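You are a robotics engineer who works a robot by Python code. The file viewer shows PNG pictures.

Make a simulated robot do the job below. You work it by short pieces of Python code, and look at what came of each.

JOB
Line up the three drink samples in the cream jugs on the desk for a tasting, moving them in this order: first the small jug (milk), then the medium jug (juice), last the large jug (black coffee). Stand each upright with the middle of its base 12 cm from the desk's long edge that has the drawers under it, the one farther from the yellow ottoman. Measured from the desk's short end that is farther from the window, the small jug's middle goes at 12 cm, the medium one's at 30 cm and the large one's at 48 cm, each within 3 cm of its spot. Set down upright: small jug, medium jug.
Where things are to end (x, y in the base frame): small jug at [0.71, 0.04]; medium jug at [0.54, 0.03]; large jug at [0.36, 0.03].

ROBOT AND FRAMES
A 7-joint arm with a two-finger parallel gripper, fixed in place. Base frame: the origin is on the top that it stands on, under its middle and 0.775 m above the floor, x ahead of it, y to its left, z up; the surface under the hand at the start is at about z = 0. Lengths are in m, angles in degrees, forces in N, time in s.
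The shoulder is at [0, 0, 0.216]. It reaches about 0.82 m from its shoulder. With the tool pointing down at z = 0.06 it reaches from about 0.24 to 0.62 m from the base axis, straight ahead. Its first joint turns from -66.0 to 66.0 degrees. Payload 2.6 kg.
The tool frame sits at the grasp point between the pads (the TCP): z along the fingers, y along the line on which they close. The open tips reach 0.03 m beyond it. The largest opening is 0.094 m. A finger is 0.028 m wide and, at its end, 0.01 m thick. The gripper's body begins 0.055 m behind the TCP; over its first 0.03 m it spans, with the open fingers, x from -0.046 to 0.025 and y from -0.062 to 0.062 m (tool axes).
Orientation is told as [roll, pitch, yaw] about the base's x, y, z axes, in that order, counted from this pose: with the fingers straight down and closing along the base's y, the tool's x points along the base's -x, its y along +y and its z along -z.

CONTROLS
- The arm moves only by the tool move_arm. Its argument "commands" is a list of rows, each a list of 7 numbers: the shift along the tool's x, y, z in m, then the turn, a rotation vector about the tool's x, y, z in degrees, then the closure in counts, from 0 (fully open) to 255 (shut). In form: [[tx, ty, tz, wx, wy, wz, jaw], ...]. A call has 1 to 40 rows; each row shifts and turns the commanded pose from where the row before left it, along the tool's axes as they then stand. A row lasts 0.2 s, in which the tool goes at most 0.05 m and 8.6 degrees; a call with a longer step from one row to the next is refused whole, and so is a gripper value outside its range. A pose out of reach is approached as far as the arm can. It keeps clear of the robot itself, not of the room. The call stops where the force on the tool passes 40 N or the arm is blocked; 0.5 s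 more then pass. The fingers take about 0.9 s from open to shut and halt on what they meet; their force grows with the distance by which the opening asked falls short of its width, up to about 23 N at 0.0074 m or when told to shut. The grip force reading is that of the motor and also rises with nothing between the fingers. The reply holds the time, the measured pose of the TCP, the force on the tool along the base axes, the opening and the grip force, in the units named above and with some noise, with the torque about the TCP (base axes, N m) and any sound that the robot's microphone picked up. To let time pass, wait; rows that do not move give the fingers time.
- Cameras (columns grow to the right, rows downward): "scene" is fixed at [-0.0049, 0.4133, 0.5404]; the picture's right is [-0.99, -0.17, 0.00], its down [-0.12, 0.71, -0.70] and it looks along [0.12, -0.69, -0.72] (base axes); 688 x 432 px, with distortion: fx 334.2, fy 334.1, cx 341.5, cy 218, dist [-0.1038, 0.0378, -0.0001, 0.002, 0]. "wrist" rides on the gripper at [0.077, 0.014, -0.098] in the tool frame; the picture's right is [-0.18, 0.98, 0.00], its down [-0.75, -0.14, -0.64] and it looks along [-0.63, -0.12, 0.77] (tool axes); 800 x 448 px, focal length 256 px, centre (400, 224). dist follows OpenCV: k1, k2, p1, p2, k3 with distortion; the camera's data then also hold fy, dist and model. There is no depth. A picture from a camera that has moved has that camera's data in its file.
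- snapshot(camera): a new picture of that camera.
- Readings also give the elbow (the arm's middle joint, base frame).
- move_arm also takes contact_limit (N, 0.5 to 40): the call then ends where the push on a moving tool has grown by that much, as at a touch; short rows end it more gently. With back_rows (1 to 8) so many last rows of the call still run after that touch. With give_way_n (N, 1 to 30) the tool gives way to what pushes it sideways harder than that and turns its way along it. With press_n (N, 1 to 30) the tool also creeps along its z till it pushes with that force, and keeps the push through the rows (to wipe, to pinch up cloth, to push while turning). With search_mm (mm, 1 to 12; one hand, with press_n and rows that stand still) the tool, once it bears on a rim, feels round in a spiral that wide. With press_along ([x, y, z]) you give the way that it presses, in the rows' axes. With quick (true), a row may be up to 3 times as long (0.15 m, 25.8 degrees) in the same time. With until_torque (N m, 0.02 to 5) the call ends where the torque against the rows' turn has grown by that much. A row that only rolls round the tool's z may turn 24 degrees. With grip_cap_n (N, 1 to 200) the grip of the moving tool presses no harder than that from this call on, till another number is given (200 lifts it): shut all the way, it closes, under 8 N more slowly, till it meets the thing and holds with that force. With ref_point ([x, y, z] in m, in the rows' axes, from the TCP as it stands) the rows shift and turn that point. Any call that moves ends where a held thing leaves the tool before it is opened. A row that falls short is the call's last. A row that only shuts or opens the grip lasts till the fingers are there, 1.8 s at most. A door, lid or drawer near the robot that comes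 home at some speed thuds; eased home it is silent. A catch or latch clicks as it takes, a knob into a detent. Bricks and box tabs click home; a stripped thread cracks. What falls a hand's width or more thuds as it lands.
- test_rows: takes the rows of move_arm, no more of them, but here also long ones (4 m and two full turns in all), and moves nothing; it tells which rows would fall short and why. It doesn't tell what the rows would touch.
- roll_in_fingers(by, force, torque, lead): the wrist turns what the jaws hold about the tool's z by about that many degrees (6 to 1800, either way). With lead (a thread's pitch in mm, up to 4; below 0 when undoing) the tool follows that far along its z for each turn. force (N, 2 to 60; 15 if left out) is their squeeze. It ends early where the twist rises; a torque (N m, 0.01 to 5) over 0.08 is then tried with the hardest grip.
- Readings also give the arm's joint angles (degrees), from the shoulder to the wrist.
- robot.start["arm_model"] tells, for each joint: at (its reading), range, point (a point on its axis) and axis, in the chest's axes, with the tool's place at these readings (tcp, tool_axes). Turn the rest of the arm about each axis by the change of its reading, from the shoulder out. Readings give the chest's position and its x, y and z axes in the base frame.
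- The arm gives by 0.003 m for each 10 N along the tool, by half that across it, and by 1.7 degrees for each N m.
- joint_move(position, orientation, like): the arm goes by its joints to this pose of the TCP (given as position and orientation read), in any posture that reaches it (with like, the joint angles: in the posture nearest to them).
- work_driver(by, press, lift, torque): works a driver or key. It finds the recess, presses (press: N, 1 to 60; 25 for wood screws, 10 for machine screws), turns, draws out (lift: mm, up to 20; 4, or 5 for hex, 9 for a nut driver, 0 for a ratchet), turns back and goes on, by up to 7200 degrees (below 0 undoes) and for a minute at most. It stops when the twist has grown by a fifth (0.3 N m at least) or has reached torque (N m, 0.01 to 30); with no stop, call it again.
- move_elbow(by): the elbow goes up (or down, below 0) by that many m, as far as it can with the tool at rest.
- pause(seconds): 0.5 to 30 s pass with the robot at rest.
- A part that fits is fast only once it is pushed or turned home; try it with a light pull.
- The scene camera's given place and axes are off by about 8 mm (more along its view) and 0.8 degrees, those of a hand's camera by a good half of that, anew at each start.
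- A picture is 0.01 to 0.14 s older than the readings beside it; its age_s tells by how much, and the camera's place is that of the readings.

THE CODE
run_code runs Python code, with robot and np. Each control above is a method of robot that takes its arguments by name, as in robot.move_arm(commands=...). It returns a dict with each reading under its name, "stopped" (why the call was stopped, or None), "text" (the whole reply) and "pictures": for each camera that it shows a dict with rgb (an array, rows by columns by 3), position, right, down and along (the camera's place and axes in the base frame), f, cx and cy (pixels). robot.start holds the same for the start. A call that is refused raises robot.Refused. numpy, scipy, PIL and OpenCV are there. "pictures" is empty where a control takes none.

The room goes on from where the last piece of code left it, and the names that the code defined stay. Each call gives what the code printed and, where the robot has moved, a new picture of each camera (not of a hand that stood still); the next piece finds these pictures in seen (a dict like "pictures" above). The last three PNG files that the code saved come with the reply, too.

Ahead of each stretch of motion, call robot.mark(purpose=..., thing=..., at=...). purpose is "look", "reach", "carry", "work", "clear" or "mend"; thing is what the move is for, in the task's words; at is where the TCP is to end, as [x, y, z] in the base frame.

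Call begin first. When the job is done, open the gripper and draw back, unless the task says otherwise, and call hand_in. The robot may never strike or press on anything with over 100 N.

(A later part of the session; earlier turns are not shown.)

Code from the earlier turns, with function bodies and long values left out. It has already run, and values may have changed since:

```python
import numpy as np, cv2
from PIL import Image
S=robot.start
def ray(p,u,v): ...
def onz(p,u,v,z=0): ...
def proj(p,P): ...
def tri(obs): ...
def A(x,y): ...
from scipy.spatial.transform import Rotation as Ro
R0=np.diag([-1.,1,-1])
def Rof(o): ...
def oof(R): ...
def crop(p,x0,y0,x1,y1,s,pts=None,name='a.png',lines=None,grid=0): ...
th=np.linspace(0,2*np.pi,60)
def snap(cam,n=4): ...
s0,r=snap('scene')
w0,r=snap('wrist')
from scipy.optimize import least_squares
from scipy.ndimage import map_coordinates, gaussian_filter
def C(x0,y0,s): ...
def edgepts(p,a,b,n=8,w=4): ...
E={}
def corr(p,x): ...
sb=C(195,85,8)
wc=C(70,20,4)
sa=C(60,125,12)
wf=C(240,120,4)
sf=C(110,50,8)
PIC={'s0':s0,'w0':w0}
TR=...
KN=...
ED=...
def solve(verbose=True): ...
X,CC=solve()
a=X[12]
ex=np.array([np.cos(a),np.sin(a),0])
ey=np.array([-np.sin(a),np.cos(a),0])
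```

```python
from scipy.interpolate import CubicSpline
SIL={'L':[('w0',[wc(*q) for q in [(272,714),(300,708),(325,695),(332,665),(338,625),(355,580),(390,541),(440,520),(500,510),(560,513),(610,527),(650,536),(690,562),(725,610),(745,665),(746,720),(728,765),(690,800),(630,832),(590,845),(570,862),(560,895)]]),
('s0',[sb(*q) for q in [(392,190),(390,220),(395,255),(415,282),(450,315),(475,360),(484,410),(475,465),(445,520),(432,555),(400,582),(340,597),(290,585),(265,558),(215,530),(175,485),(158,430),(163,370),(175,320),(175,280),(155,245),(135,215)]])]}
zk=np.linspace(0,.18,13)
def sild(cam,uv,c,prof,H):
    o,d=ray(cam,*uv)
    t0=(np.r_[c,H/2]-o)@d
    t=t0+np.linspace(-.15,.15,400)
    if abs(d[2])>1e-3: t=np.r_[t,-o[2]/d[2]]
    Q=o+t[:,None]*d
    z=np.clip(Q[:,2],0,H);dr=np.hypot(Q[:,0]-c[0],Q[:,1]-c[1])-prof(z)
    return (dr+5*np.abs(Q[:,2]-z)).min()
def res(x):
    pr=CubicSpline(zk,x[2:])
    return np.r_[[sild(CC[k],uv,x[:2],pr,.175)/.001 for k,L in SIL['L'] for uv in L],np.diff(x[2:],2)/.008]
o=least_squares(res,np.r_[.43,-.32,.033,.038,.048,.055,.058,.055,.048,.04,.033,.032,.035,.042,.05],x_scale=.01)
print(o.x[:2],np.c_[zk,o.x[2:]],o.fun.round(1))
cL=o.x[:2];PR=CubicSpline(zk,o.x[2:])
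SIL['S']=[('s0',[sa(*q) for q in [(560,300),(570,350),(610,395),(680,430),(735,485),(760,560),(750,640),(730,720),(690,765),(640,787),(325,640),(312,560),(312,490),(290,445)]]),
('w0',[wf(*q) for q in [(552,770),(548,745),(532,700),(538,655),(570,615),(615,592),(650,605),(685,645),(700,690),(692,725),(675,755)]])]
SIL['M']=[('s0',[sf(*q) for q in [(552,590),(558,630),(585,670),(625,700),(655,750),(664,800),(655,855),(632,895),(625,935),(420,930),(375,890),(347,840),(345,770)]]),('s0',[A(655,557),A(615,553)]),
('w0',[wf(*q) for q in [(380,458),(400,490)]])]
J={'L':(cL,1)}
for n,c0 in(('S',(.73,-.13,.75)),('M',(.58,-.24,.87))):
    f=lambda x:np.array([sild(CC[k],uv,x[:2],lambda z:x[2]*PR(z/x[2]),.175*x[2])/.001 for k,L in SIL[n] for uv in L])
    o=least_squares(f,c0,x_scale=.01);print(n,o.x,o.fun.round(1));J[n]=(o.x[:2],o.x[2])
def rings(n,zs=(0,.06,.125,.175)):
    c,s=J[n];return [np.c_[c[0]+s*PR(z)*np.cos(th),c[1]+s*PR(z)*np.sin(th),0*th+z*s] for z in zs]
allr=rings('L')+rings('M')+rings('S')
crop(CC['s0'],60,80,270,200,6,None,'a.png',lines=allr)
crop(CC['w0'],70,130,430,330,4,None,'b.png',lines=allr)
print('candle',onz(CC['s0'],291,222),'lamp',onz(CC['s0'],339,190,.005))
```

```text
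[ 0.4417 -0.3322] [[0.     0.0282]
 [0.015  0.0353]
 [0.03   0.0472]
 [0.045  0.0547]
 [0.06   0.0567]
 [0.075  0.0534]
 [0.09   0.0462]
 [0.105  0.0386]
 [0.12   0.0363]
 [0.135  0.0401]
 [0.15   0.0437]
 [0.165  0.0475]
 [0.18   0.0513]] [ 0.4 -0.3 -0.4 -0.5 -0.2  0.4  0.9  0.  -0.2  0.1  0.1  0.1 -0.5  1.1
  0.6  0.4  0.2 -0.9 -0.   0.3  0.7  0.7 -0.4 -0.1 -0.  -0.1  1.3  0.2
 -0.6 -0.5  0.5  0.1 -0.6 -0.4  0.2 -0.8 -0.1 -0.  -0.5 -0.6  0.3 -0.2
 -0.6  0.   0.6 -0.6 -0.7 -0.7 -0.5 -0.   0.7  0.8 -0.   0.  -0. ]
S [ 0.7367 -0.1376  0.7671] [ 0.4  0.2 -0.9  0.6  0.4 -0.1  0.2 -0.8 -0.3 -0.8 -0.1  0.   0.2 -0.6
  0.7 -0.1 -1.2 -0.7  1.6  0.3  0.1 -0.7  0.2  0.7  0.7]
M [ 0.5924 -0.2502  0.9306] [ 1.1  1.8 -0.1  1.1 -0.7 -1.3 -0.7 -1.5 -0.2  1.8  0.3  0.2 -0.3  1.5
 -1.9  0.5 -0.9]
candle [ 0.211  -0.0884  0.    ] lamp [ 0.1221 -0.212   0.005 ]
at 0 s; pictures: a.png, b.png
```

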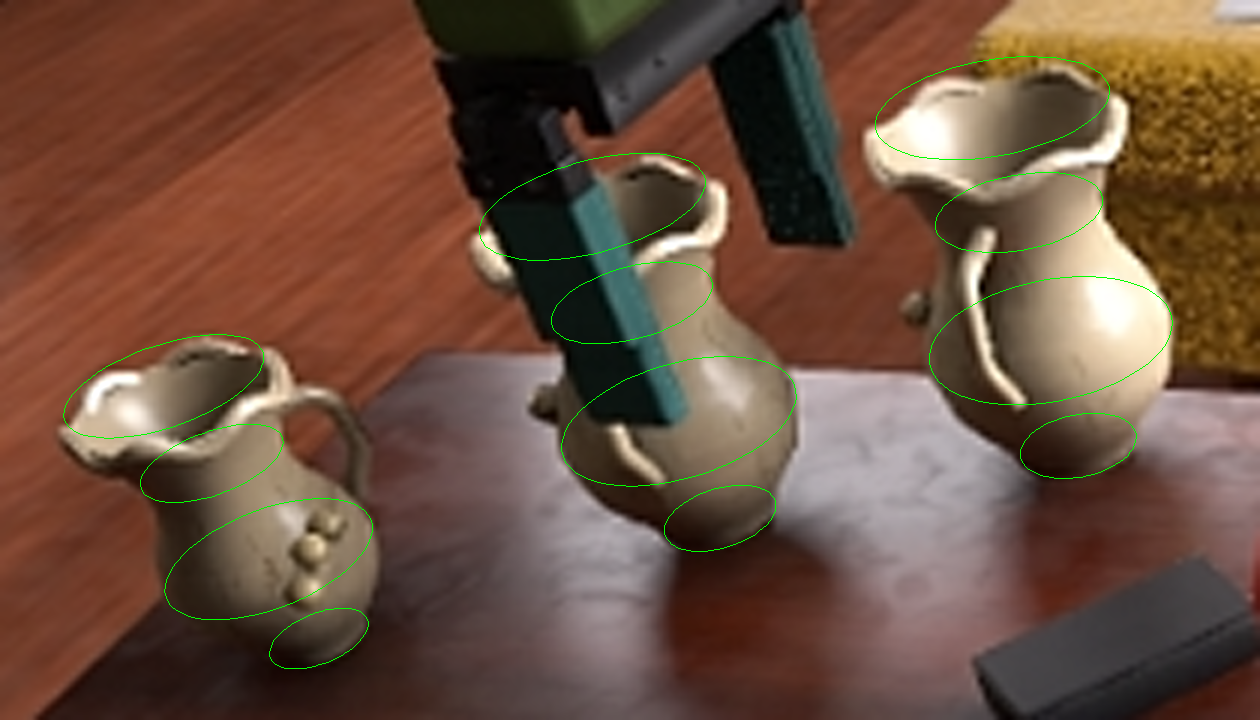

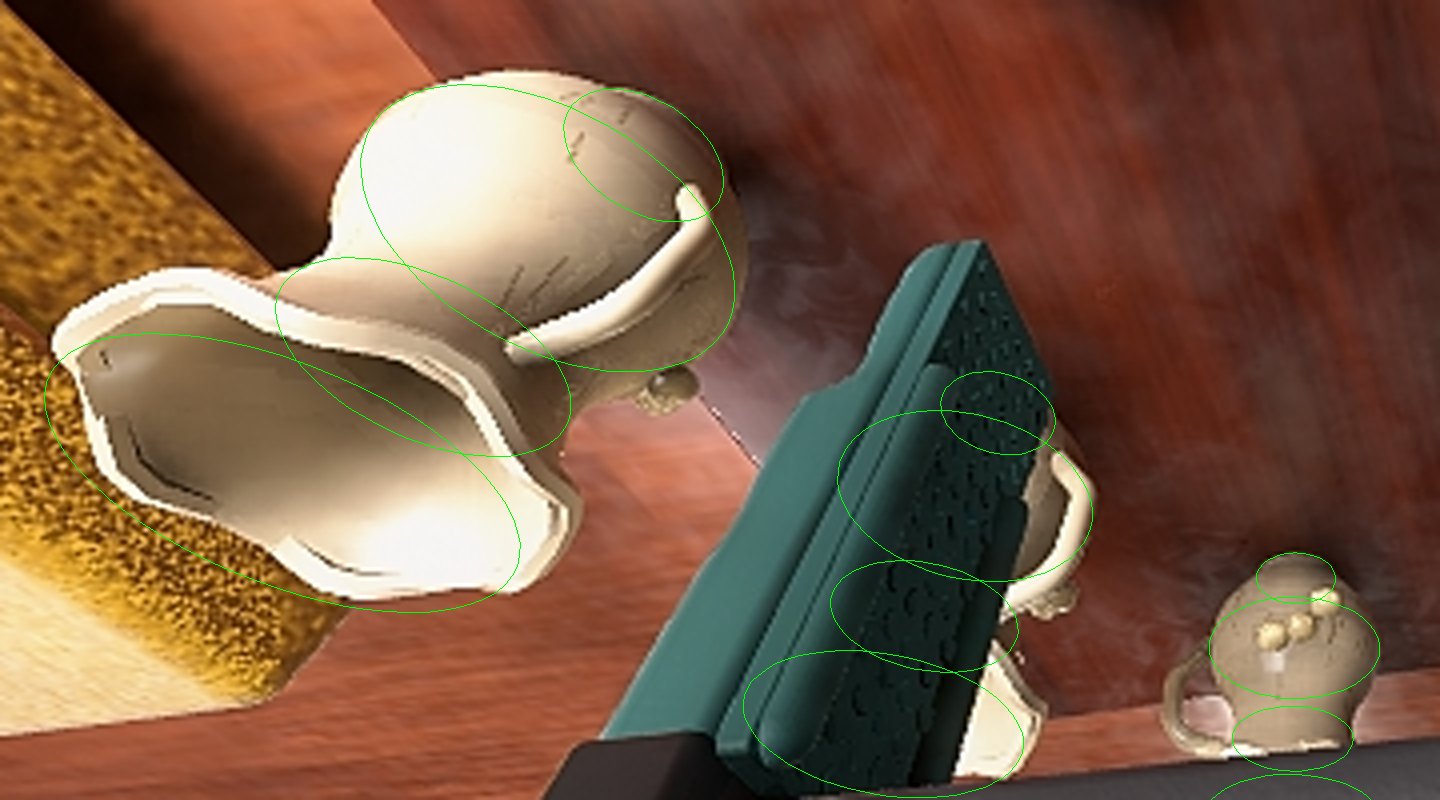

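```python
def onplane(cam,uv,c,az):
    o,d=ray(cam,*uv);a=np.radians(az);e=np.array([np.cos(a),np.sin(a),0]);n=np.array([-e[1],e[0],0])
    Q=o+d*((np.r_[c,0]-o)@n)/(d@n);return np.array([(Q-np.r_[c,0])@e,Q[2]])
hs=[sa(*q) for q in [(590,255),(630,250),(670,262),(700,305),(722,355),(718,400),(712,445)]]
hw=[wf(*q) for q in [(525,695),(500,718),(492,748),(500,775),(520,790)]]
hl=[wc(*q) for q in [(688,632),(696,660),(680,690),(650,720),(615,755),(570,778),(513,792)]]
hls=[sb(*q) for q in [(281,497),(255,470),(237,445),(222,385),(215,325),(225,295),(238,270)]]
import matplotlib; matplotlib.use('Agg')
```

```text
Traceback (most recent call last):
  File "code8", line 8, in <module>
    import matplotlib; matplotlib.use('Agg')
    ^^^^^^^^^^^^^^^^^
ModuleNotFoundError: No module named 'matplotlib'
at 0 s; pictures: none, as the robot has not moved
```

```python
im=np.full((900,1500,3),255,np.uint8)
for i,az in enumerate((235,242,249,256,263,270)):
    ox=(i%3)*500+30;oy=(i//3)*450+500
    T=lambda q:(int(ox+q[0]*3000),int(oy-q[1]*3000))
    zz=np.linspace(.03,.16,30)
    cv2.polylines(im,[np.array([T((PR(z),z)) for z in zz])],False,(0,0,0),1)
    for cam,pts,col in((CC['s0'],hs,(255,0,0)),(CC['w0'],hw,(0,0,255))):
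        q=np.array([onplane(cam,uv,J['S'][0],az)/J['S'][1] for uv in pts])
        cv2.polylines(im,[np.array([T(a) for a in q])],False,col,2)
        print(az,q.round(3).tolist())
    q=np.array([onplane(CC['w0'],uv,J['L'][0],99.5) for uv in hl]);cv2.polylines(im,[np.array([T(a) for a in q])],False,(0,160,0),1)
    cv2.putText(im,str(az),(ox,oy-400),0,.7,(0,0,0),1)
print(q)
Image.fromarray(im).save('a.png')
AM=S['arm_model'];CH=np.array([0,0,.216])
def fk(q,full=False):
    Rr=np.eye(3);t=np.zeros(3);pts=[]
    for i in range(7):
        p=np.array(AM['point'][i]);ax=np.array(AM['axis'][i]);ax=ax/np.linalg.norm(ax)
        pts.append(Rr@p+t+CH)
        Ri=Ro.from_rotvec(ax*np.radians(q[i]-AM['at'][i])).as_matrix()
        t=t+Rr@(p-Ri@p);Rr=Rr@Ri
    P=Rr@np.array(AM['tcp'])+t+CH;Rt=Rr@np.array(AM['tool_axes']).T
    return (P,Rt,pts) if full else (P,Rt)
for e in(2,6,10,15,20,25,30,40):
    q=list(AM['at']);q[3]=e;print(e,np.linalg.norm(fk(q,True)[2][5]-CH))
```

```text
235 [[0.053, 0.141], [0.063, 0.138], [0.071, 0.13], [0.072, 0.115], [0.071, 0.099], [0.064, 0.087], [0.057, 0.075]]
235 [[0.061, 0.081], [0.076, 0.102], [0.078, 0.123], [0.072, 0.139], [0.058, 0.146]]
242 [[0.054, 0.138], [0.064, 0.134], [0.072, 0.126], [0.074, 0.111], [0.072, 0.094], [0.065, 0.083], [0.058, 0.071]]
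242 [[0.059, 0.076], [0.074, 0.096], [0.076, 0.117], [0.07, 0.134], [0.057, 0.142]]
249 [[0.056, 0.135], [0.066, 0.131], [0.074, 0.122], [0.076, 0.106], [0.075, 0.09], [0.068, 0.078], [0.06, 0.067]]
249 [[0.059, 0.071], [0.073, 0.09], [0.076, 0.111], [0.069, 0.129], [0.056, 0.138]]
256 [[0.059, 0.131], [0.07, 0.126], [0.078, 0.117], [0.08, 0.101], [0.079, 0.085], [0.071, 0.074], [0.063, 0.063]]
256 [[0.059, 0.066], [0.073, 0.084], [0.076, 0.106], [0.069, 0.124], [0.056, 0.134]]
263 [[0.063, 0.127], [0.074, 0.122], [0.084, 0.112], [0.086, 0.095], [0.084, 0.079], [0.076, 0.068], [0.067, 0.058]]
263 [[0.06, 0.061], [0.075, 0.078], [0.078, 0.1], [0.07, 0.119], [0.057, 0.13]]
270 [[0.068, 0.123], [0.081, 0.116], [0.092, 0.105], [0.094, 0.089], [0.092, 0.072], [0.083, 0.062], [0.074, 0.053]]
270 [[0.062, 0.056], [0.077, 0.072], [0.08, 0.094], [0.073, 0.114], [0.059, 0.126]]
[[0.0554 0.0593]
 [0.0751 0.0879]
 [0.0807 0.1074]
 [0.0786 0.1214]
 [0.0764 0.1366]
 [0.0643 0.1411]
 [0.0415 0.1372]]
2 0.6208679363450458
6 0.6220486423661321
10 0.6224714779359548
15 0.6219335702407266
20 0.620211776646483
25 0.6173093746851933
30 0.6132318892439579
40 0.6015849368861306
at 0 s; pictures: a.png
```

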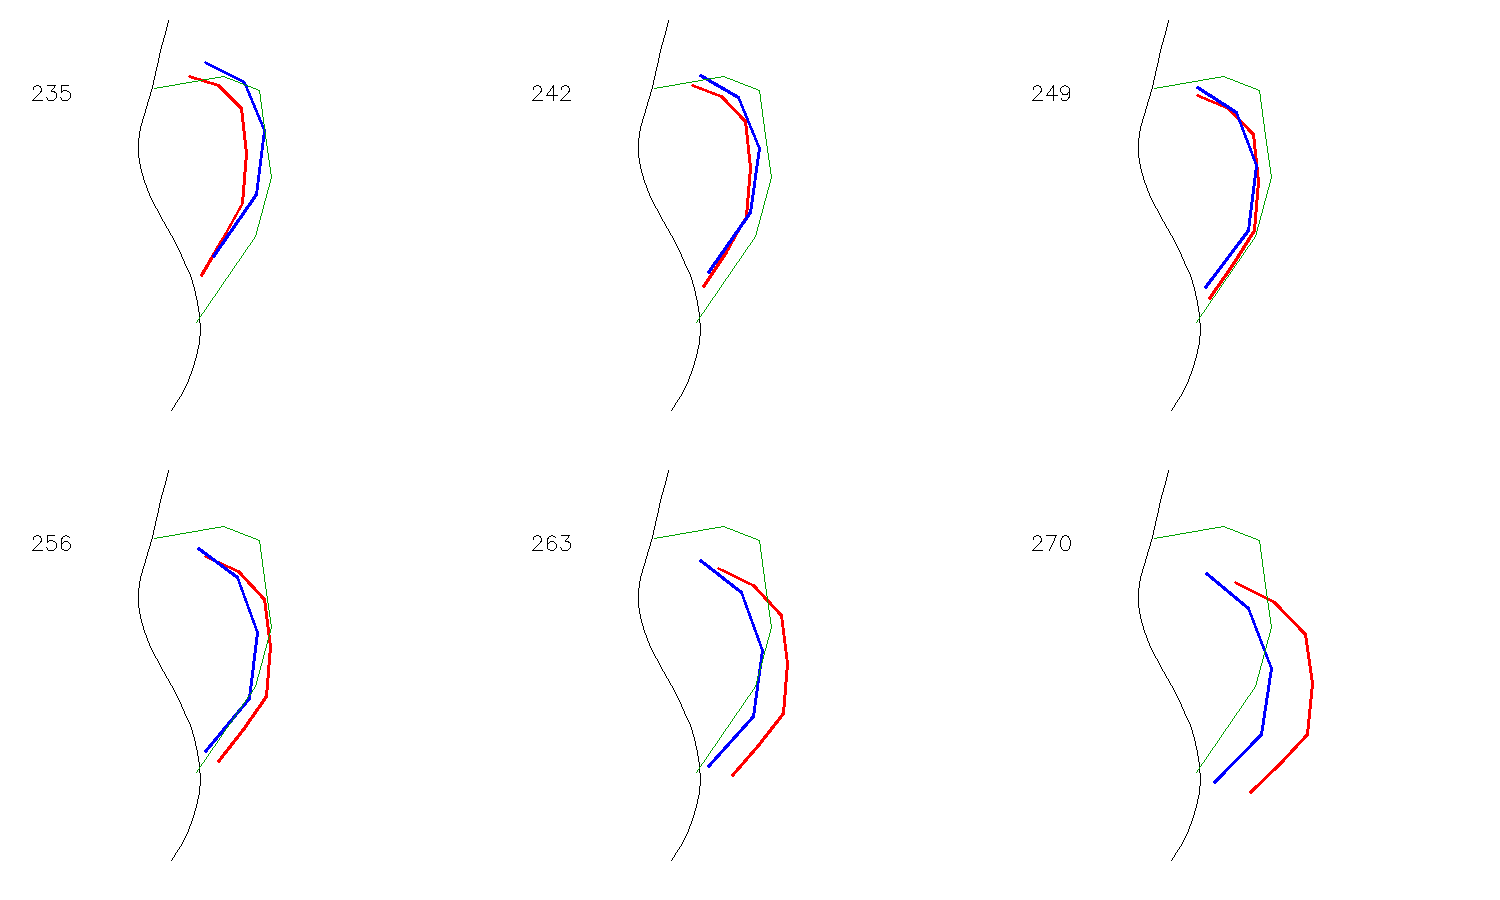

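```python
rw=[wc(*q) for q in [(62,785),(90,755),(130,730),(175,718),(220,725),(270,750),(320,772),(390,785),(440,805),(480,840),(510,890),(545,925),(572,955),(562,995),(520,1026),(450,1026),(380,1033),(325,1025),(280,992),(220,962),(160,942),(110,910),(90,860),(78,820)]]
rs=[sb(*q) for q in [(80,145),(88,180),(115,202),(165,197),(205,210),(240,220),(275,205),(310,180),(355,170),(395,170),(412,140),(415,100),(385,82),(355,60),(320,52),(280,65),(235,75),(190,68),(160,80),(135,108),(100,128)]]
tt=np.linspace(0,2*np.pi,360,endpoint=False)
NH=7
B=np.c_[np.ones(360),np.concatenate([np.c_[np.cos(k*tt),np.sin(k*tt)] for k in range(1,NH+1)],1)]
def rimc(x): 
    r=B@x[:2*NH+1];z=B@x[2*NH+1:];return np.c_[cL[0]+r*np.cos(tt),cL[1]+r*np.sin(tt),z],r,z
def pdist(q,pts):
    out=[]
    a=q;b=np.roll(q,-1,0);d=b-a
    for p in pts:
        t=np.clip(((p-a)*d).sum(1)/(d*d).sum(1),0,1);out.append(np.linalg.norm(a+t[:,None]*d-p,axis=1).min())
    return np.array(out)
x0=np.zeros(4*NH+2);x0[0]=.05;x0[2*NH+1]=.16
w=np.r_[.02,np.full(2*NH,.0015),.02,np.full(2*NH,.0015)]
o=least_squares(lambda x:np.r_[pdist(proj(CC['w0'],rimc(x)[0]),np.array(rw))/1,pdist(proj(CC['s0'],rimc(x)[0]),np.array(rs))/.5,(x-x0)/w],x0,x_scale=.01)
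Q,rr,rz=rimc(o.x);print(np.c_[np.degrees(tt),rr,rz][::15],o.cost)
crop(CC['w0'],70,130,270,300,4,None,'b.png',lines=[Q])
# medium handle azimuth
HC=np.array([(0.04,0.137),(0.056,0.137),(0.068,0.13),(0.074,0.121),(0.076,0.107),(0.074,0.09),(0.067,0.078),(0.056,0.061)])
HCd=np.c_[np.interp(np.linspace(0,7,50),range(8),HC[:,0]),np.interp(np.linspace(0,7,50),range(8),HC[:,1])]
def hline(c,s,az): a=np.radians(az);return np.c_[c[0]+s*HCd[:,0]*np.cos(a),c[1]+s*HCd[:,0]*np.sin(a),s*HCd[:,1]]
hm=np.array([wf(*q) for q in [(380,500),(402,530),(398,570),(375,610),(335,638)]])
for az in range(85,125,5): print(az,pdist(proj(CC['w0'],hline(*J['M'],az)),hm).round(1),pdist(proj(CC['s0'],hline(*J['M'],az)),np.array([sf(422,812),sf(440,850),sf(478,880)])).round(1))
crop(CC['s0'],60,80,270,200,6,None,'a.png',lines=[Q,hline(*J['M'],103),hline(*J['L'],100),hline(*J['S'],249)])
```

```text
[[  0.       0.0534   0.1633]
 [ 15.       0.0557   0.1658]
 [ 30.       0.0561   0.1647]
 [ 45.       0.0556   0.161 ]
 [ 60.       0.0549   0.1622]
 [ 75.       0.053    0.1665]
 [ 90.       0.0517   0.1658]
 [105.       0.0526   0.1615]
 [120.       0.0532   0.1623]
 [135.       0.0525   0.1667]
 [150.       0.0532   0.166 ]
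 [165.       0.0548   0.1609]
 [180.       0.0546   0.1604]
 [195.       0.0538   0.165 ]
 [210.       0.0539   0.1665]
 [225.       0.0535   0.1634]
 [240.       0.0534   0.1629]
 [255.       0.0547   0.1663]
 [270.       0.0551   0.1667]
 [285.       0.0536   0.1631]
 [300.       0.0535   0.1625]
 [315.       0.0551   0.1662]
 [330.       0.0545   0.167 ]
 [345.       0.0526   0.1638]] 7.416824945172611
85 [11.   1.7  2.1  1.5  4.3] [3.5 4.6 8.5]
90 [9.  0.  3.5 2.9 3. ] [2.3 3.2 7. ]
95 [7.  0.8 5.2 4.4 1.5] [1.  1.8 5.5]
100 [4.8 0.8 5.  6.1 0.1] [0.5 0.4 3.9]
105 [2.5 0.5 2.6 3.1 1.9] [1.9 1.2 2.3]
110 [0.2 0.3 0.6 0.1 1.1] [0.5 0.1 0.6]
115 [0.3 2.9 4.1 3.6 1.3] [1.9 2.  0.9]
120 [1.6 6.2 7.8 7.2 4. ] [4.3 4.3 2.6]
at 0 s; pictures: b.png, a.png
```

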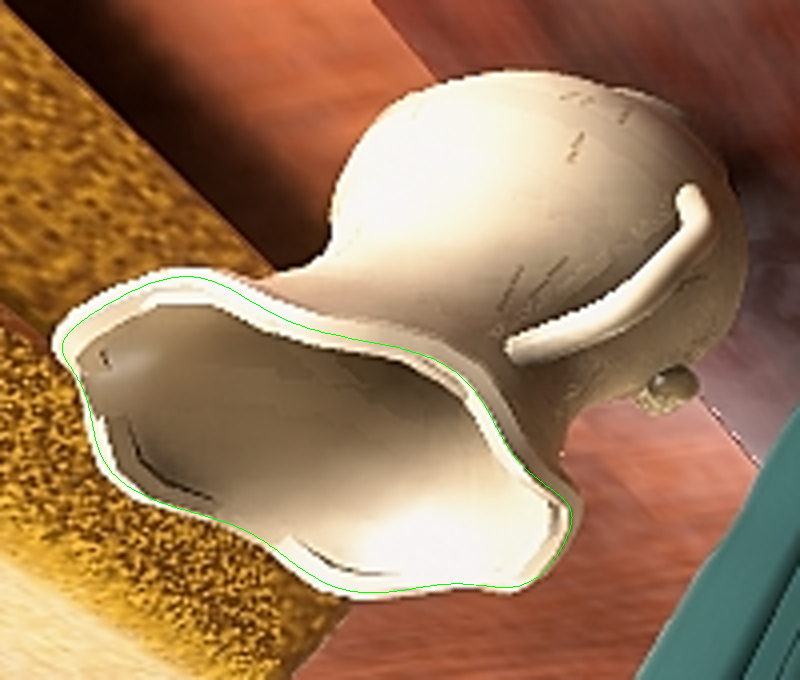

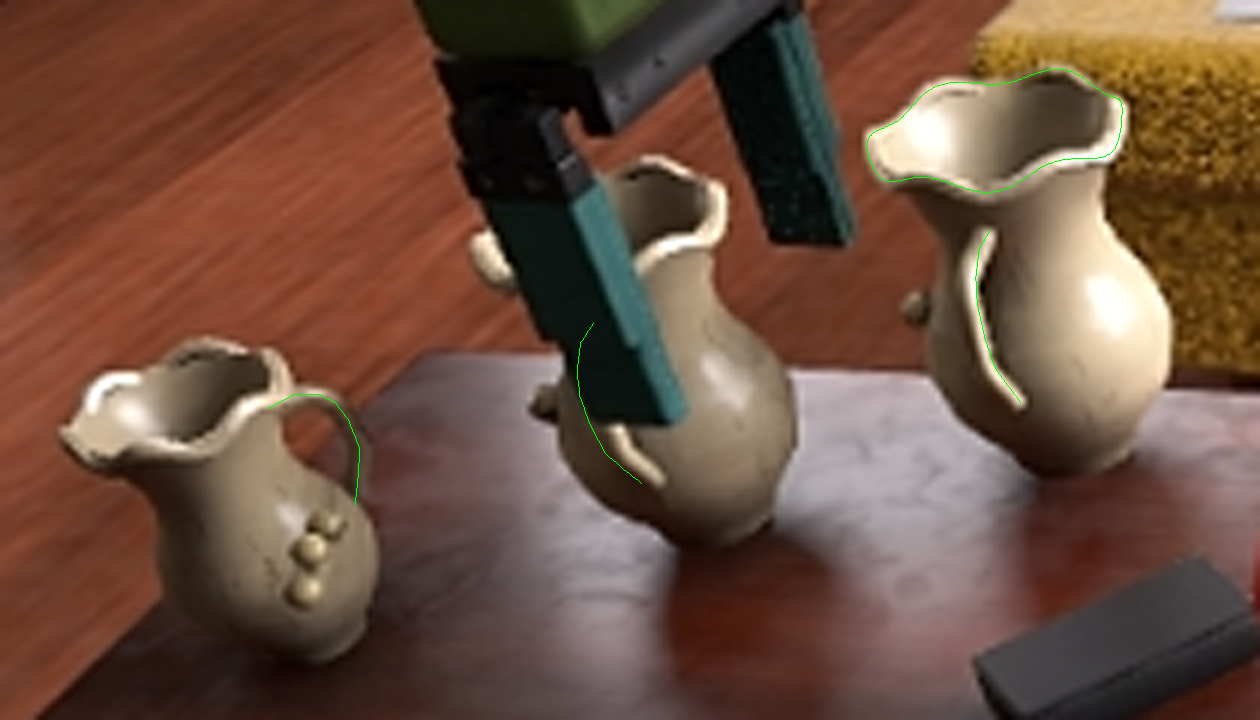

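```python
from scipy.spatial.transform import Slerp
from scipy.interpolate import BSpline
PZ=np.r_[zk[:10],.15,.158,.165,.17];PRr=np.r_[PR(zk[:10]),.046,.055,.057,.055]
JU={'S':dict(c=J['S'][0].copy(),s=J['S'][1],az=249),'M':dict(c=J['M'][0].copy(),s=J['M'][1],az=110),'L':dict(c=cL.copy(),s=1,az=99)}
sph=np.array([[x,y,z] for x in(-1,0,1) for y in(-1,0,1) for z in(-1,0,1) if(x or y or z)],float);sph/=np.linalg.norm(sph,axis=1)[:,None]
def cloud(j):
    c,s,az=j['c'],j['s'],j['az'];z=np.linspace(0,.17,60);r=np.interp(z,PZ,PRr);t=np.linspace(0,2*np.pi,90,endpoint=False)
    body=np.c_[(c[0]+s*np.outer(r,np.cos(t))).ravel(),(c[1]+s*np.outer(r,np.sin(t))).ravel(),np.repeat(s*z,90)]
    h=(hline(c,s,az)[:,None]+sph*.0045*s).reshape(-1,3)
    b=np.array([[c[0]+s*r*np.cos(np.radians(az+a)),c[1]+s*r*np.sin(np.radians(az+a)),s*z] for a,r,z in((-64,.055,.09),(-85,.056,.081),(-100,.061,.064))])
    return dict(body=body[body[:,2]<.15*s],rim=body[body[:,2]>=.15*s],handle=h,beads=(b[:,None]+sph*.009*s).reshape(-1,3))
def boxes(w):
    h=w/2
    return {'f+':((-.014,h,0.005),(.014,h+.01,.03)),'f-':((-.014,-h-.01,0.005),(.014,-h,.03)),
     'F+':((-.016,h,-.06),(.016,h+.016,.008)),'F-':((-.016,-h-.016,-.06),(.016,-h,.008)),
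     'palm':((-.046,-.062,-.085),(.025,.062,-.055)),'body':((-.05,-.065,-.2),(.045,.065,-.085)),'cam':((.04,-.012,-.14),(.11,.04,-.085))}
def bdist(L,b):
    d=np.maximum(np.array(b[0])-L,L-np.array(b[1]));return (np.linalg.norm(np.maximum(d,0),axis=1)+np.minimum(d.max(1),0)).min()
def clear(P,R,w,j):
    out={}
    for k,Q in cloud(j).items():
        L=(Q-P)@R;d={n:bdist(L,b) for n,b in boxes(w).items()};n=min(d,key=d.get);out[k]=(n,round(float(d[n]),4))
    return out
def Rg(yaw,tilt): return Rof([0,-(90-tilt),yaw])
def grasp(j,phi,tilt,d,zc=.120):
    R=Rg(phi-180,tilt);return np.r_[j['c'],zc*j['s']]-(0.03-d)*R[:,2],R
for tilt in(14,18,22):
  for phi in(130,135):
    P,R=grasp(JU['S'],phi,tilt,.017)
    print('S',tilt,phi,P,np.linalg.norm(P-.2*R[:,2]-CH).round(3),clear(P,R,.062,JU['S']),clear(P,R,.08,JU['S'])['handle'])
for n,w in(('M',.076),('L',.081)):
  for tilt in(15,20,25,30):
    for dl in(0,15):
        P,R=grasp(JU[n],JU[n]['az']+dl,tilt,.012);print(n,tilt,dl,clear(P,R,w,JU[n]))
```

```text
S 14 130 [ 0.7286 -0.1279  0.0952] 0.609 {'body': ('F-', -0.0013), 'rim': ('F-', 0.003), 'handle': ('f-', -0.0004), 'beads': ('F-', 0.0055)} ('f-', -0.0001)
S 14 135 [ 0.7278 -0.1287  0.0952] 0.595 {'body': ('F-', -0.0012), 'rim': ('F-', 0.003), 'handle': ('f-', -0.0012), 'beads': ('F-', 0.0062)} ('f-', -0.0022)
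S 18 130 [ 0.7287 -0.1281  0.0961] 0.61 {'body': ('F-', -0.0013), 'rim': ('F-', 0.0012), 'handle': ('f-', 0.0004), 'beads': ('F-', 0.0068)} ('f-', 0.0001)
S 18 135 [ 0.7279 -0.1288  0.0961] 0.596 {'body': ('F-', -0.0014), 'rim': ('F+', 0.0012), 'handle': ('f-', -0.0004), 'beads': ('F-', 0.0077)} ('f-', -0.002)
S 22 130 [ 0.7289 -0.1283  0.0969] 0.611 {'body': ('F-', -0.0015), 'rim': ('F+', -0.0002), 'handle': ('f-', 0.001), 'beads': ('F-', 0.008)} ('f-', 0.0006)
S 22 135 [ 0.7282 -0.1291  0.0969] 0.599 {'body': ('F-', -0.0016), 'rim': ('F-', -0.0004), 'handle': ('f-', 0.0001), 'beads': ('F-', 0.0091)} ('f-', -0.0018)
M 15 0 {'body': ('F+', 0.0002), 'rim': ('F-', 0.0065), 'handle': ('palm', 0.0024), 'beads': ('F+', 0.0087)}
M 15 15 {'body': ('F+', -0.0), 'rim': ('F+', 0.0065), 'handle': ('palm', 0.0045), 'beads': ('f+', 0.0077)}
M 20 0 {'body': ('F+', -0.0003), 'rim': ('F-', 0.0036), 'handle': ('palm', 0.0042), 'beads': ('F+', 0.01)}
M 20 15 {'body': ('F+', -0.0005), 'rim': ('F+', 0.0036), 'handle': ('palm', 0.0062), 'beads': ('f+', 0.008)}
M 25 0 {'body': ('F+', -0.0007), 'rim': ('F-', 0.0011), 'handle': ('palm', 0.0066), 'beads': ('F+', 0.0112)}
M 25 15 {'body': ('F-', -0.0008), 'rim': ('F-', 0.0008), 'handle': ('palm', 0.0084), 'beads': ('f+', 0.008)}
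M 30 0 {'body': ('F-', -0.0012), 'rim': ('F-', -0.0014), 'handle': ('palm', 0.0095), 'beads': ('F+', 0.0121)}
M 30 15 {'body': ('F-', -0.0013), 'rim': ('F-', -0.0013), 'handle': ('palm', 0.0111), 'beads': ('f+', 0.0075)}
L 15 0 {'body': ('F+', -0.0001), 'rim': ('palm', 0.0066), 'handle': ('palm', -0.003), 'beads': ('F+', 0.0105)}
L 15 15 {'body': ('F-', 0.0), 'rim': ('palm', 0.0066), 'handle': ('palm', -0.0004), 'beads': ('F+', 0.0088)}
L 20 0 {'body': ('F+', -0.0005), 'rim': ('palm', 0.0041), 'handle': ('palm', -0.0009), 'beads': ('F+', 0.012)}
L 20 15 {'body': ('F+', -0.0005), 'rim': ('palm', 0.0042), 'handle': ('palm', 0.0014), 'beads': ('f+', 0.0099)}
L 25 0 {'body': ('F-', -0.0008), 'rim': ('F-', 0.0018), 'handle': ('palm', 0.0019), 'beads': ('F+', 0.0132)}
L 25 15 {'body': ('F-', -0.0005), 'rim': ('F+', 0.0017), 'handle': ('palm', 0.004), 'beads': ('f+', 0.0094)}
L 30 0 {'body': ('F-', -0.0012), 'rim': ('F-', -0.0009), 'handle': ('palm', 0.0047), 'beads': ('F+', 0.0142)}
L 30 15 {'body': ('F+', -0.0012), 'rim': ('F-', -0.0007), 'handle': ('palm', 0.0068), 'beads': ('f+', 0.0089)}
at 0 s; pictures: none, as the robot has not moved
```

```python
CMD={'P':np.array([.382,-.053,.268]),'R':R0.copy(),'jaw':0}
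def jawof(w): return float(np.clip(255*(1-w/.094),0,255))
def path(ctrl,R1,n,jaw=None,rs=(0,1),js=(0,1),start=None,ease=.3):
    """smooth curve from the commanded pose through control points; returns rows, poses"""
    st=start or CMD
    pts=np.array([st['P']]+list(ctrl),float);k=min(2,len(pts)-1)
    kn=np.r_[np.zeros(k),np.linspace(0,1,len(pts)-k+1),np.ones(k)]
    c=BSpline(kn,pts,k)(np.linspace(0,1,600));L=np.r_[0,np.cumsum(np.linalg.norm(np.diff(c,axis=0),axis=1))]
    t=np.linspace(0,1,1001);v=np.sin(np.pi/2*np.clip(np.minimum(t,1-t)/ease,0,1));s=np.cumsum(v);s=(s-s[0])/(s[-1]-s[0])
    s=np.interp(np.arange(1,n+1)/n,t,s)
    sl=Slerp([0,1],Ro.from_matrix([st['R'],R1]));j1=st['jaw'] if jaw is None else jaw
    rows=[];poses=[];P=st['P'];R=st['R']
    for a in s:
        Pn=np.array([np.interp(a*L[-1],L,c[:,i]) for i in range(3)])
        b=np.clip((a-rs[0])/(rs[1]-rs[0]),0,1);b=.5*b+.5*b*b*(3-2*b)
        Rn=sl(b).as_matrix();jw=st['jaw']+(j1-st['jaw'])*np.clip((a-js[0])/(js[1]-js[0]),0,1)
        rows.append([float(x) for x in (*(R.T@(Pn-P)),*Ro.from_matrix(R.T@Rn).as_rotvec(degrees=True),round(jw))]);P,R=Pn,Rn;poses.append(dict(P=P,R=R,jaw=round(jw)))
    return rows,poses
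def check(poses,jugs,w=None):
    for n in jugs:
        m=min(((v[1],k,v[0],i) for i,p in enumerate(poses) for k,v in clear(p['P'],p['R'],w or .094*(1-p['jaw']/255),JU[n]).items()));print(' clearance',n,m)
    b=np.array(np.meshgrid(*zip(*boxes(.09)['cam']))).reshape(3,-1).T
    print(' cam low',min((b@p['R'].T+p['P'])[:,2].min() for p in poses).round(3))
def steps(rows): r=np.array(rows);print(' n',len(r),'max step',np.linalg.norm(r[:,:3],axis=1).max().round(3),np.linalg.norm(r[:,3:6],axis=1).max().round(1))
def run(rows,poses,**k):
    r=robot.move_arm(commands=rows,**k);CMD.update(poses[-1]);print(r['text'])
    print('err',np.array(r['position'])-CMD['P'],Ro.from_matrix(Rof(r['orientation'])@CMD['R'].T).as_rotvec(degrees=True));return r
Pg,Rs=grasp(JU['S'],129,18,.014)
pre=Pg-.065*Rs[:,2]
rows,poses=path([pre-.07*Rs[:,2]+[-.03,-.01,.03],pre],Rs,19,jaw=jawof(.083),rs=(0,.95))
steps(rows);check(poses,'SML');print(pre,Pg)
r2,p2=path([Pg],Rs,6,start=poses[-1])
t=robot.test_rows(commands=rows+r2);print(t)
```

```text
n 19 max step 0.023 7.6
 clearance S (0.0177, 'rim', 'f-', 18)
 clearance M (0.0805, 'handle', 'f-', 12)
 clearance L (0.1721, 'handle', 'f-', 5)
 cam low 0.039
[ 0.6882 -0.0777  0.1171] [ 0.7271 -0.1258  0.097 ]
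{'stopped': None, 'text': 'every row is in reach', 'every row is in reach': '', 'pictures': {}}
at 0 s; pictures: scene, wrist
```

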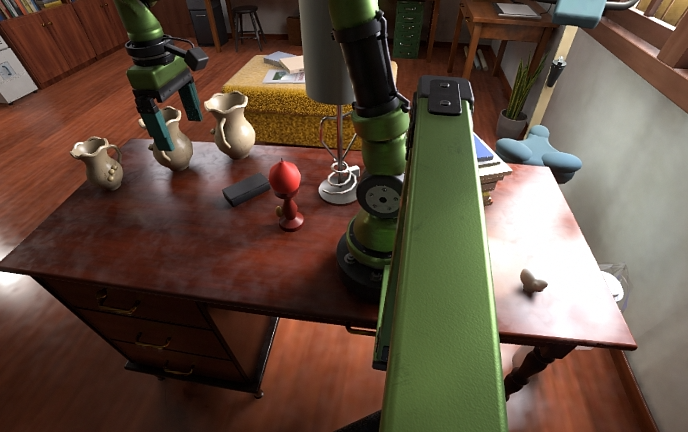

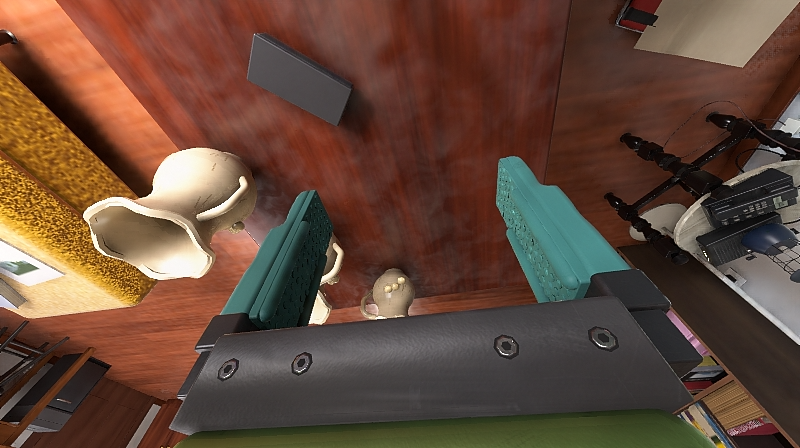

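```python
RG=np.array(AM['range'])
def ik(P,R,q0):
    q0=np.array(q0,float)
    def f(q):
        p,r=fk(q);return np.r_[(p-P)*1000,Ro.from_matrix(r@R.T).as_rotvec(degrees=True)*3,(q-q0)*.01,q[2]*.03]
    o=least_squares(f,np.clip(q0,RG[:,0]+.01,RG[:,1]-.01),bounds=(RG[:,0],RG[:,1]));return o.x,np.abs(o.fun[:6]).max()
def sim(poses,q,every=2):
    for i,p in enumerate(poses):
        q,e=ik(p['P'],p['R'],q)
        if i%every==0 or i==len(poses)-1: pts=fk(q,True)[2];print(i,q.round(0),round(e,2),pts[3].round(2),pts[5].round(2))
    return q
q=sim(poses+p2,S['joint angles'])
for n,phi in(('M',122),('L',110)):
    P,R=grasp(JU[n],phi,24,.012);q=sim([dict(P=P,R=R)],q)
    P=P+np.r_[np.array({'M':(.535,.03),'L':(.356,.025)}[n])-JU[n]['c'],0];q=sim([dict(P=P,R=R)],q)
```

```text
0 [  7.  10.  -0.  95. -26.  90. -34.] 0.0 [ 0.08 -0.01  0.52] [ 0.38 -0.05  0.47]
2 [  7.  12.  -0.  94. -26.  84. -28.] 0.0 [ 0.09 -0.01  0.51] [ 0.4  -0.05  0.46]
4 [  4.  15.  -0.  93. -26.  72. -15.] 0.0 [ 0.11 -0.01  0.51] [ 0.41 -0.03  0.44]
6 [  0.  18.  -0.  95. -31.  56.   7.] 0.0 [ 0.12 -0.    0.5 ] [ 0.42 -0.01  0.41]
8 [ -4.  24.  -1.  95. -48.  44.  38.] 0.0 [0.15 0.01 0.49] [0.43 0.02 0.36]
10 [ -7.  32.  -1.  92. -75.  43.  73.] 0.0 [0.19 0.02 0.46] [0.46 0.05 0.31]
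12 [ -9.  43.  -1.  84. -95.  51.  94.] 0.0 [0.23 0.03 0.42] [0.49 0.07 0.26]
14 [  -9.   54.   -1.   71. -105.   60.  101.] 0.0 [0.27 0.04 0.37] [0.53 0.08 0.21]
16 [  -8.   63.   -0.   60. -108.   64.  101.] 0.0 [0.29 0.04 0.33] [0.56 0.07 0.19]
18 [  -7.   66.    0.   56. -107.   63.   99.] 0.0 [0.29 0.04 0.32] [0.57 0.07 0.18]
20 [  -6.   69.    0.   51. -106.   62.   97.] 0.0 [0.3  0.03 0.3 ] [0.58 0.06 0.17]
22 [  -3.   74.    0.   41. -103.   59.   93.] 0.0 [0.31 0.02 0.27] [0.6  0.04 0.16]
24 [  -2.   79.    0.   33. -100.   58.   88.] 0.0 [0.31 0.01 0.25] [0.61 0.02 0.16]
0 [   9.   49.   -0.   85. -114.   51.  116.] 0.0 [ 0.25 -0.04  0.4 ] [ 0.49 -0.08  0.2 ]
0 [ -24.   46.    1.   91. -102.   81.  111.] 0.0 [0.22 0.1  0.41] [0.43 0.2  0.2 ]
0 [  20.   36.   -2.  110. -126.   55.  131.] 0.0 [ 0.19 -0.07  0.45] [ 0.37 -0.15  0.21]
0 [-33.  31.   4. 120. -93.  93. 124.] 0.0 [0.15 0.1  0.47] [0.29 0.21 0.21]
at 0 s; pictures: none, as the robot has not moved
```

```python
robot.mark(purpose='reach',thing='small jug',at=Pg.round(3).tolist())
r=run(rows,poses)
PIC['s1'],_=snap('scene');PIC['w1'],_=snap('wrist');RD={'1':r}
def cam(k): return corr(PIC[k],X[:6] if k[0]=='s' else X[6:12])
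def wire(n,zs=(0,.057,.12,.164)):
    j=JU[n];c,s=j['c'],j['s'];dz=j.get('z',0)
    return [np.c_[c[0]+s*np.interp(z,PZ,PRr)*np.cos(th),c[1]+s*np.interp(z,PZ,PRr)*np.sin(th),0*th+z*s+dz] for z in zs]+[hline(c,s,j['az'])+[0,0,dz]]
crop(cam('w1'),0,0,800,448,2,None,'a.png',lines=wire('S'),grid=50)
crop(cam('s1'),20,60,280,260,5,None,'b.png',grid=20)
```

```text
clock: 4.2
position: [0.6892, -0.0762, 0.1166]
orientation: [-0.2, -71.9, -50.8]
wrist_force: [0.1, 0.2, -0.4]
torque: [0.02, 0.0, 0.02]
width: 0.0821
grip_force: 0.1
joint angles: [-25.5, 73.0, -42.9, 55.2, -57.3, 42.5, 95.1]
elbow: [0.2806, 0.1134, 0.2868]
joints allow a turn about the tool's z of: [130.0, -270.0]
chest position: [-0.0009, -0.0002, 0.2151]
chest axes: [[1.0, 0.0, 0.0], [0.0, 1.0, 0.0], [0.0, 0.0, 1.0]]
err [ 0.001   0.0015 -0.0005] [0.0385 0.1112 0.0098]
at 4 s; pictures: scene, wrist, a.png, b.png
```

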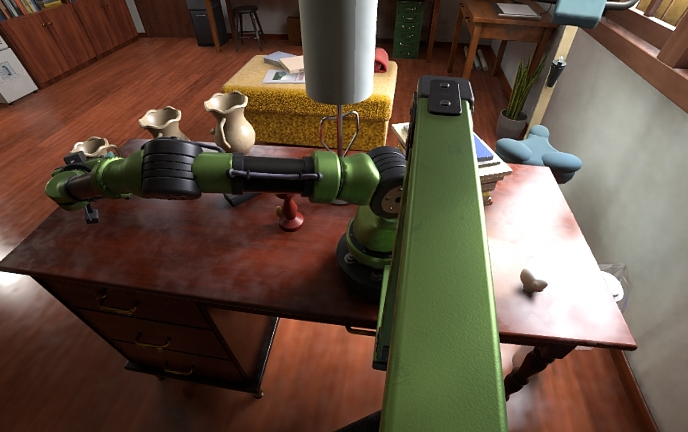

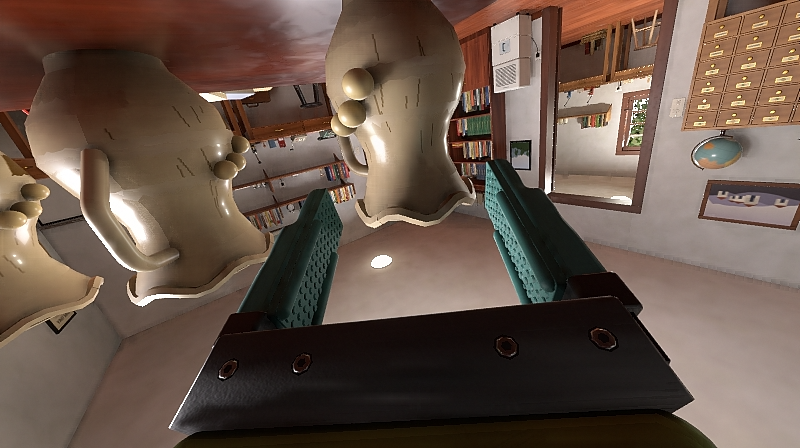

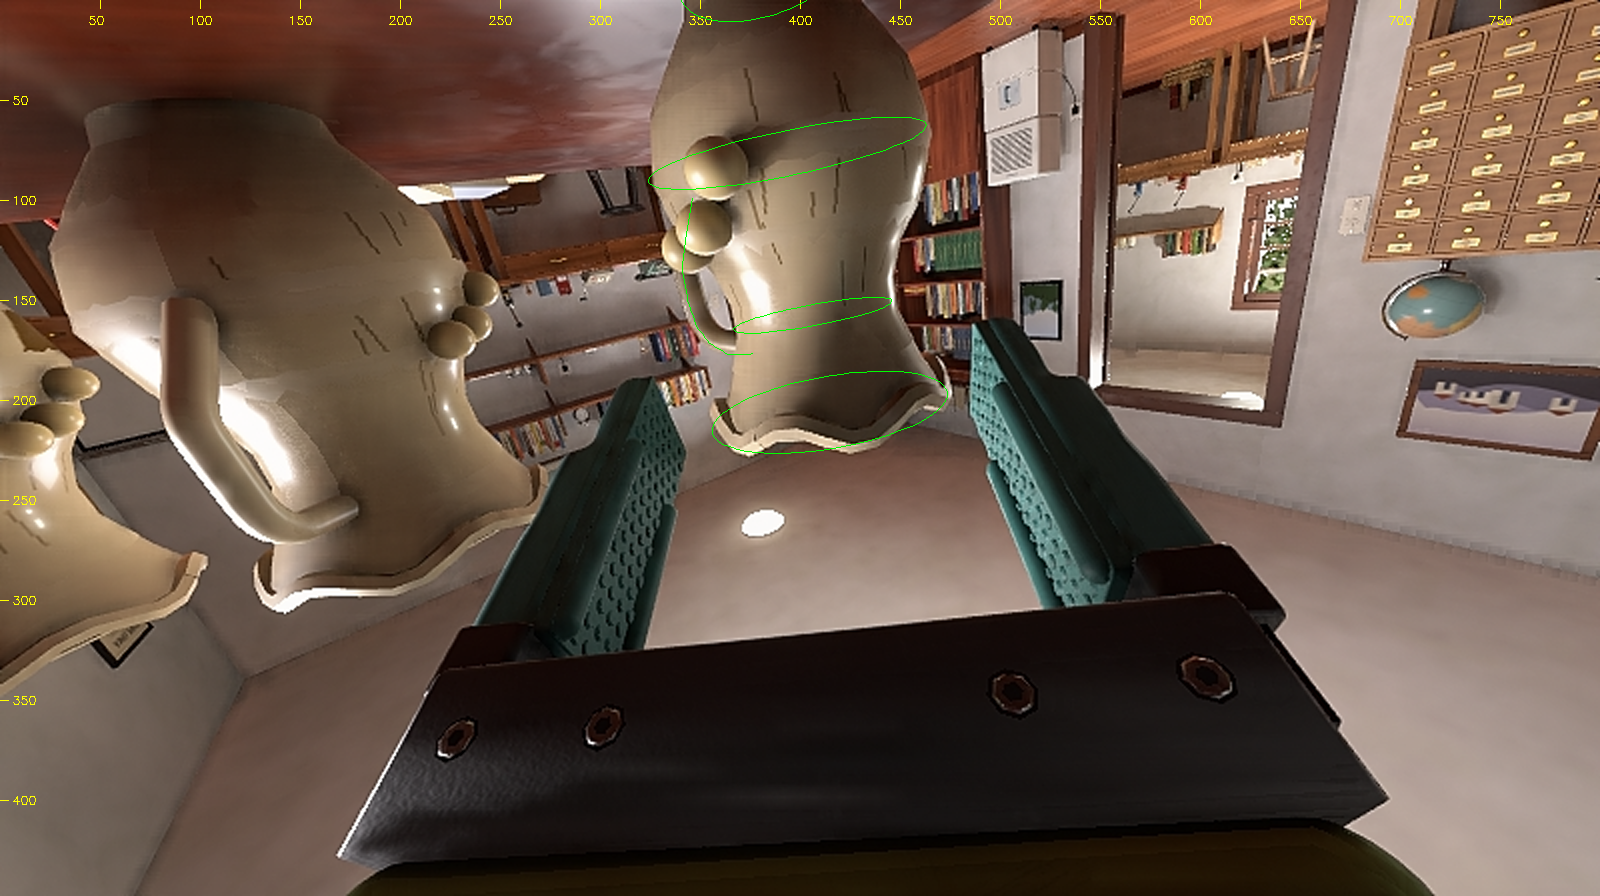

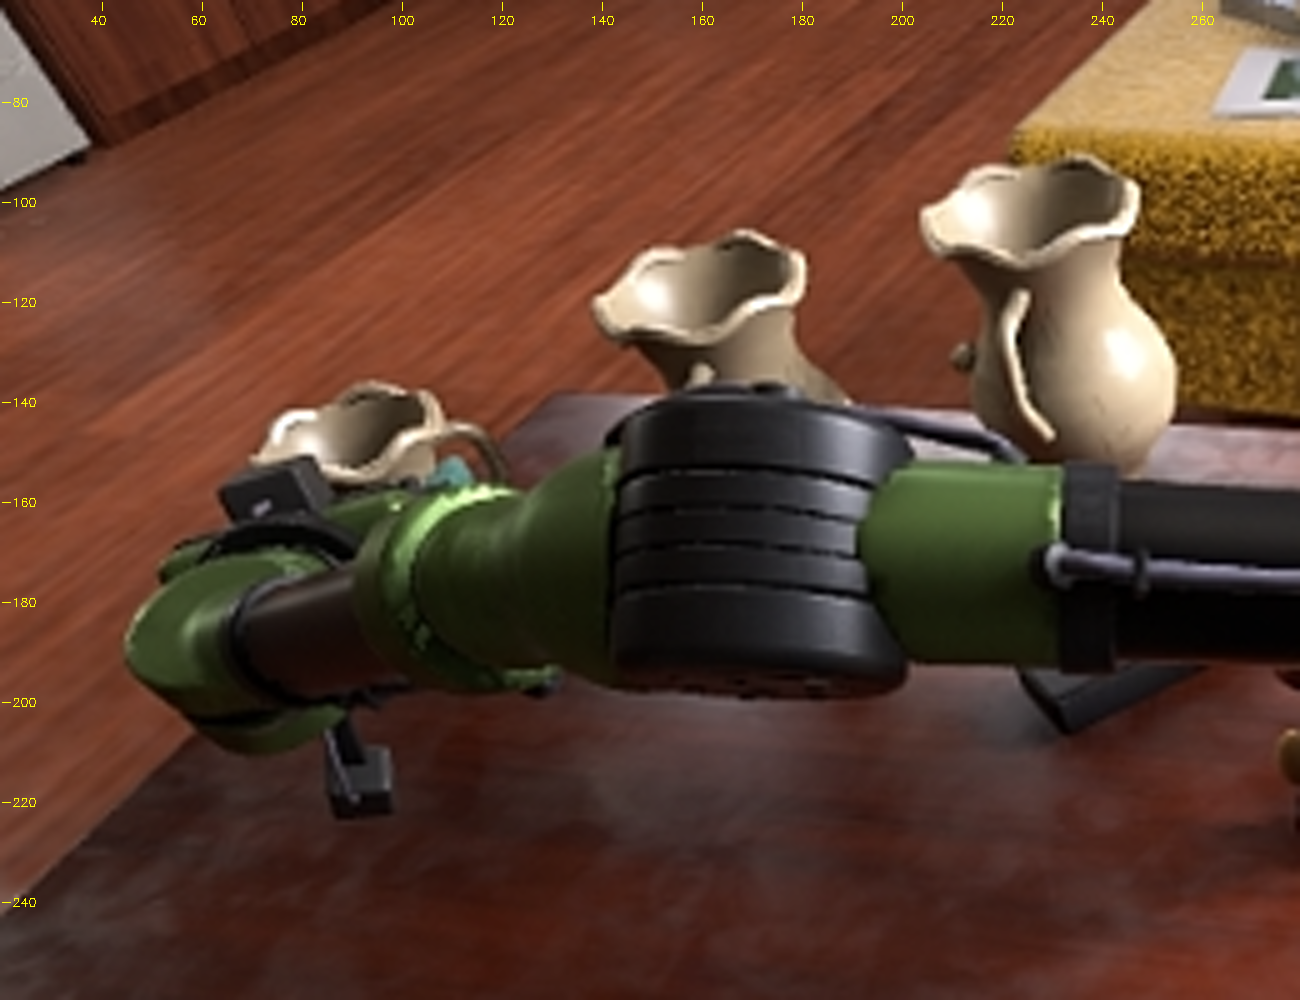

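```python
c2=C(0,0,2)
SIL['S'].append(('w1',[c2(*q) for q in [(683,15),(668,55),(653,100),(651,150),(660,200),(715,285),(733,325),(735,370),(730,405),(870,8),(900,45),(920,90),(928,135),(921,185),(900,230),(891,275),(898,320),(920,362)]]))
SIL['M'].append(('w1',[c2(*q) for q in [(86,118),(88,150),(68,200),(50,255),(58,305),(85,345),(125,378),(250,490),(272,555),(322,122),(338,143),(385,178),(425,220),(450,262),(463,385),(478,435),(505,465),(170,98),(240,99)]]))
SIL['L'].append(('w1',[c2(*q) for q in [(5,308),(45,338),(74,455),(85,500),(130,535),(170,551)]]))
CC={k:cam(k) for k in PIC}
zk2=np.array([0,.008,.016,.03,.045,.06,.075,.09,.1,.11,.12,.13,.14,.15,.16])
def unp(x): return {'L':(x[0:2],1),'M':(x[2:4],x[6]),'S':(x[4:6],x[7])},CubicSpline(zk2,x[8:])
def res(x):
    jj,pr=unp(x);r=[]
    for n,(c,s) in jj.items():
        r+=[sild(CC[k],uv,c,lambda z:s*pr(z/s),.16*s)/(.0012 if k=='s0' else .0006) for k,L in SIL[n] for uv in L]
    return np.r_[r,pr(zk2[3:],2)/40]
o=least_squares(res,np.r_[JU['L']['c'],JU['M']['c'],JU['S']['c'],.93,.767,PR(zk2)],x_scale=.01,loss='soft_l1')
jj,PR2=unp(o.x);print(jj,np.c_[zk2,o.x[8:]],np.std(o.fun))
PZ=np.r_[np.linspace(0,.15,31),.158,.165,.17];PRr=np.r_[PR2(PZ[:31]),.055,.057,.055]
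for n in jj: JU[n]['c']=jj[n][0].copy();JU[n]['s']=jj[n][1]
hs1=np.array([c2(*q) for q in [(690,280),(700,315),(715,335),(733,341)]])
hm1=np.array([c2(*q) for q in [(187,305),(190,360),(195,420),(230,480),(270,520),(300,530),(345,510)]])
for az in range(240,262,3): print(az,pdist(proj(CC['w1'],hline(*jj['S'],az)),hs1).round(1),pdist(proj(CC['s0'],hline(*jj['S'],az)),np.array(hs)).round(1))
for az in range(104,118,2): print(az,pdist(proj(CC['w1'],hline(*jj['M'],az)),hm1).round(1),pdist(proj(CC['w0'],hline(*jj['M'],az)),hm).round(1))
crop(cam('w1'),0,0,520,330,3,None,'a.png',lines=wire('S')+wire('M'),grid=50)
for zc in(.116,.118,.12,.122,.124):
    P,R=grasp(JU['S'],129,18,.014,zc);print(zc,P,clear(P,R,.063,JU['S']))
```

```text
{'L': (array([ 0.443 , -0.3344]), 1), 'M': (array([ 0.5948, -0.2526]), np.float64(0.925731095029626)), 'S': (array([ 0.7383, -0.1382]), np.float64(0.7604716768586359))} [[0.     0.0302]
 [0.008  0.0318]
 [0.016  0.0382]
 [0.03   0.0492]
 [0.045  0.0552]
 [0.06   0.0568]
 [0.075  0.0533]
 [0.09   0.0453]
 [0.1    0.041 ]
 [0.11   0.0377]
 [0.12   0.0375]
 [0.13   0.0388]
 [0.14   0.0423]
 [0.15   0.0458]
 [0.16   0.049 ]] 1.51663093682702
240 [8.7 8.9 7.6 4.4] [0.6 0.9 0.7 0.3 0.4 1.  1. ]
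243 [6.3 6.5 6.1 5.6] [0.2 0.6 0.6 0.1 0.1 0.5 0.6]
246 [3.7 4.1 4.5 5.6] [0.1 0.3 0.6 0.1 0.2 0.  0.1]
249 [1.1 1.5 2.6 4.8] [0.4 0.1 0.6 0.5 0.7 0.5 0.4]
252 [1.6 1.1 0.3 3.2] [0.6 0.  0.9 1.  1.3 1.1 0.9]
255 [4.4 3.8 2.  1.5] [0.8 0.1 1.3 1.5 2.  1.7 1.4]
258 [7.2 6.6 4.5 0.4] [1.  0.2 1.7 2.1 2.7 2.4 2. ]
261 [10.1  9.4  7.   2.3] [1.2 0.4 2.2 2.7 3.4 3.  2.6]
104 [12.4 15.  18.4 16.3 12.   6.9  4. ] [3.3 0.9 2.1 3.4 2. ]
106 [ 8.6 10.2 12.8 10.9  7.4  3.5  2.8] [2.4 1.1 1.1 2.2 2.7]
108 [5.2 5.5 7.3 5.8 3.7 1.2 1.8] [1.6 1.4 0.  0.9 2.4]
110 [3.5 0.8 1.8 0.9 0.4 0.  0.1] [1.1 1.8 1.3 0.4 1.5]
112 [5.4 3.7 3.4 3.8 2.8 1.1 2. ] [1.3 2.3 2.6 1.8 0.5]
114 [8.6 7.8 8.4 8.3 5.6 1.9 4. ] [1.6 3.2 4.  3.2 0.6]
116 [11.8  4.9 13.3 12.7  7.7  2.7  6. ] [2.  4.4 5.4 4.6 1.7]
0.116 [ 0.7287 -0.1264  0.0932] {'body': ('f+', -0.0006), 'rim': ('F+', 0.004), 'handle': ('f-', 0.0035), 'beads': ('F-', 0.0035)}
0.118 [ 0.7287 -0.1264  0.0947] {'body': ('F+', -0.0006), 'rim': ('F-', 0.0027), 'handle': ('f-', 0.0021), 'beads': ('F-', 0.005)}
0.12 [ 0.7287 -0.1264  0.0962] {'body': ('F+', -0.0009), 'rim': ('F+', 0.0014), 'handle': ('f-', 0.0008), 'beads': ('F-', 0.0064)}
0.122 [ 0.7287 -0.1264  0.0977] {'body': ('F+', -0.0014), 'rim': ('F-', 0.0003), 'handle': ('f-', -0.0004), 'beads': ('F-', 0.0079)}
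0.124 [ 0.7287 -0.1264  0.0992] {'body': ('F+', -0.0017), 'rim': ('F+', -0.0008), 'handle': ('f-', -0.0012), 'beads': ('F-', 0.0093)}
at 4 s; pictures: a.png
```

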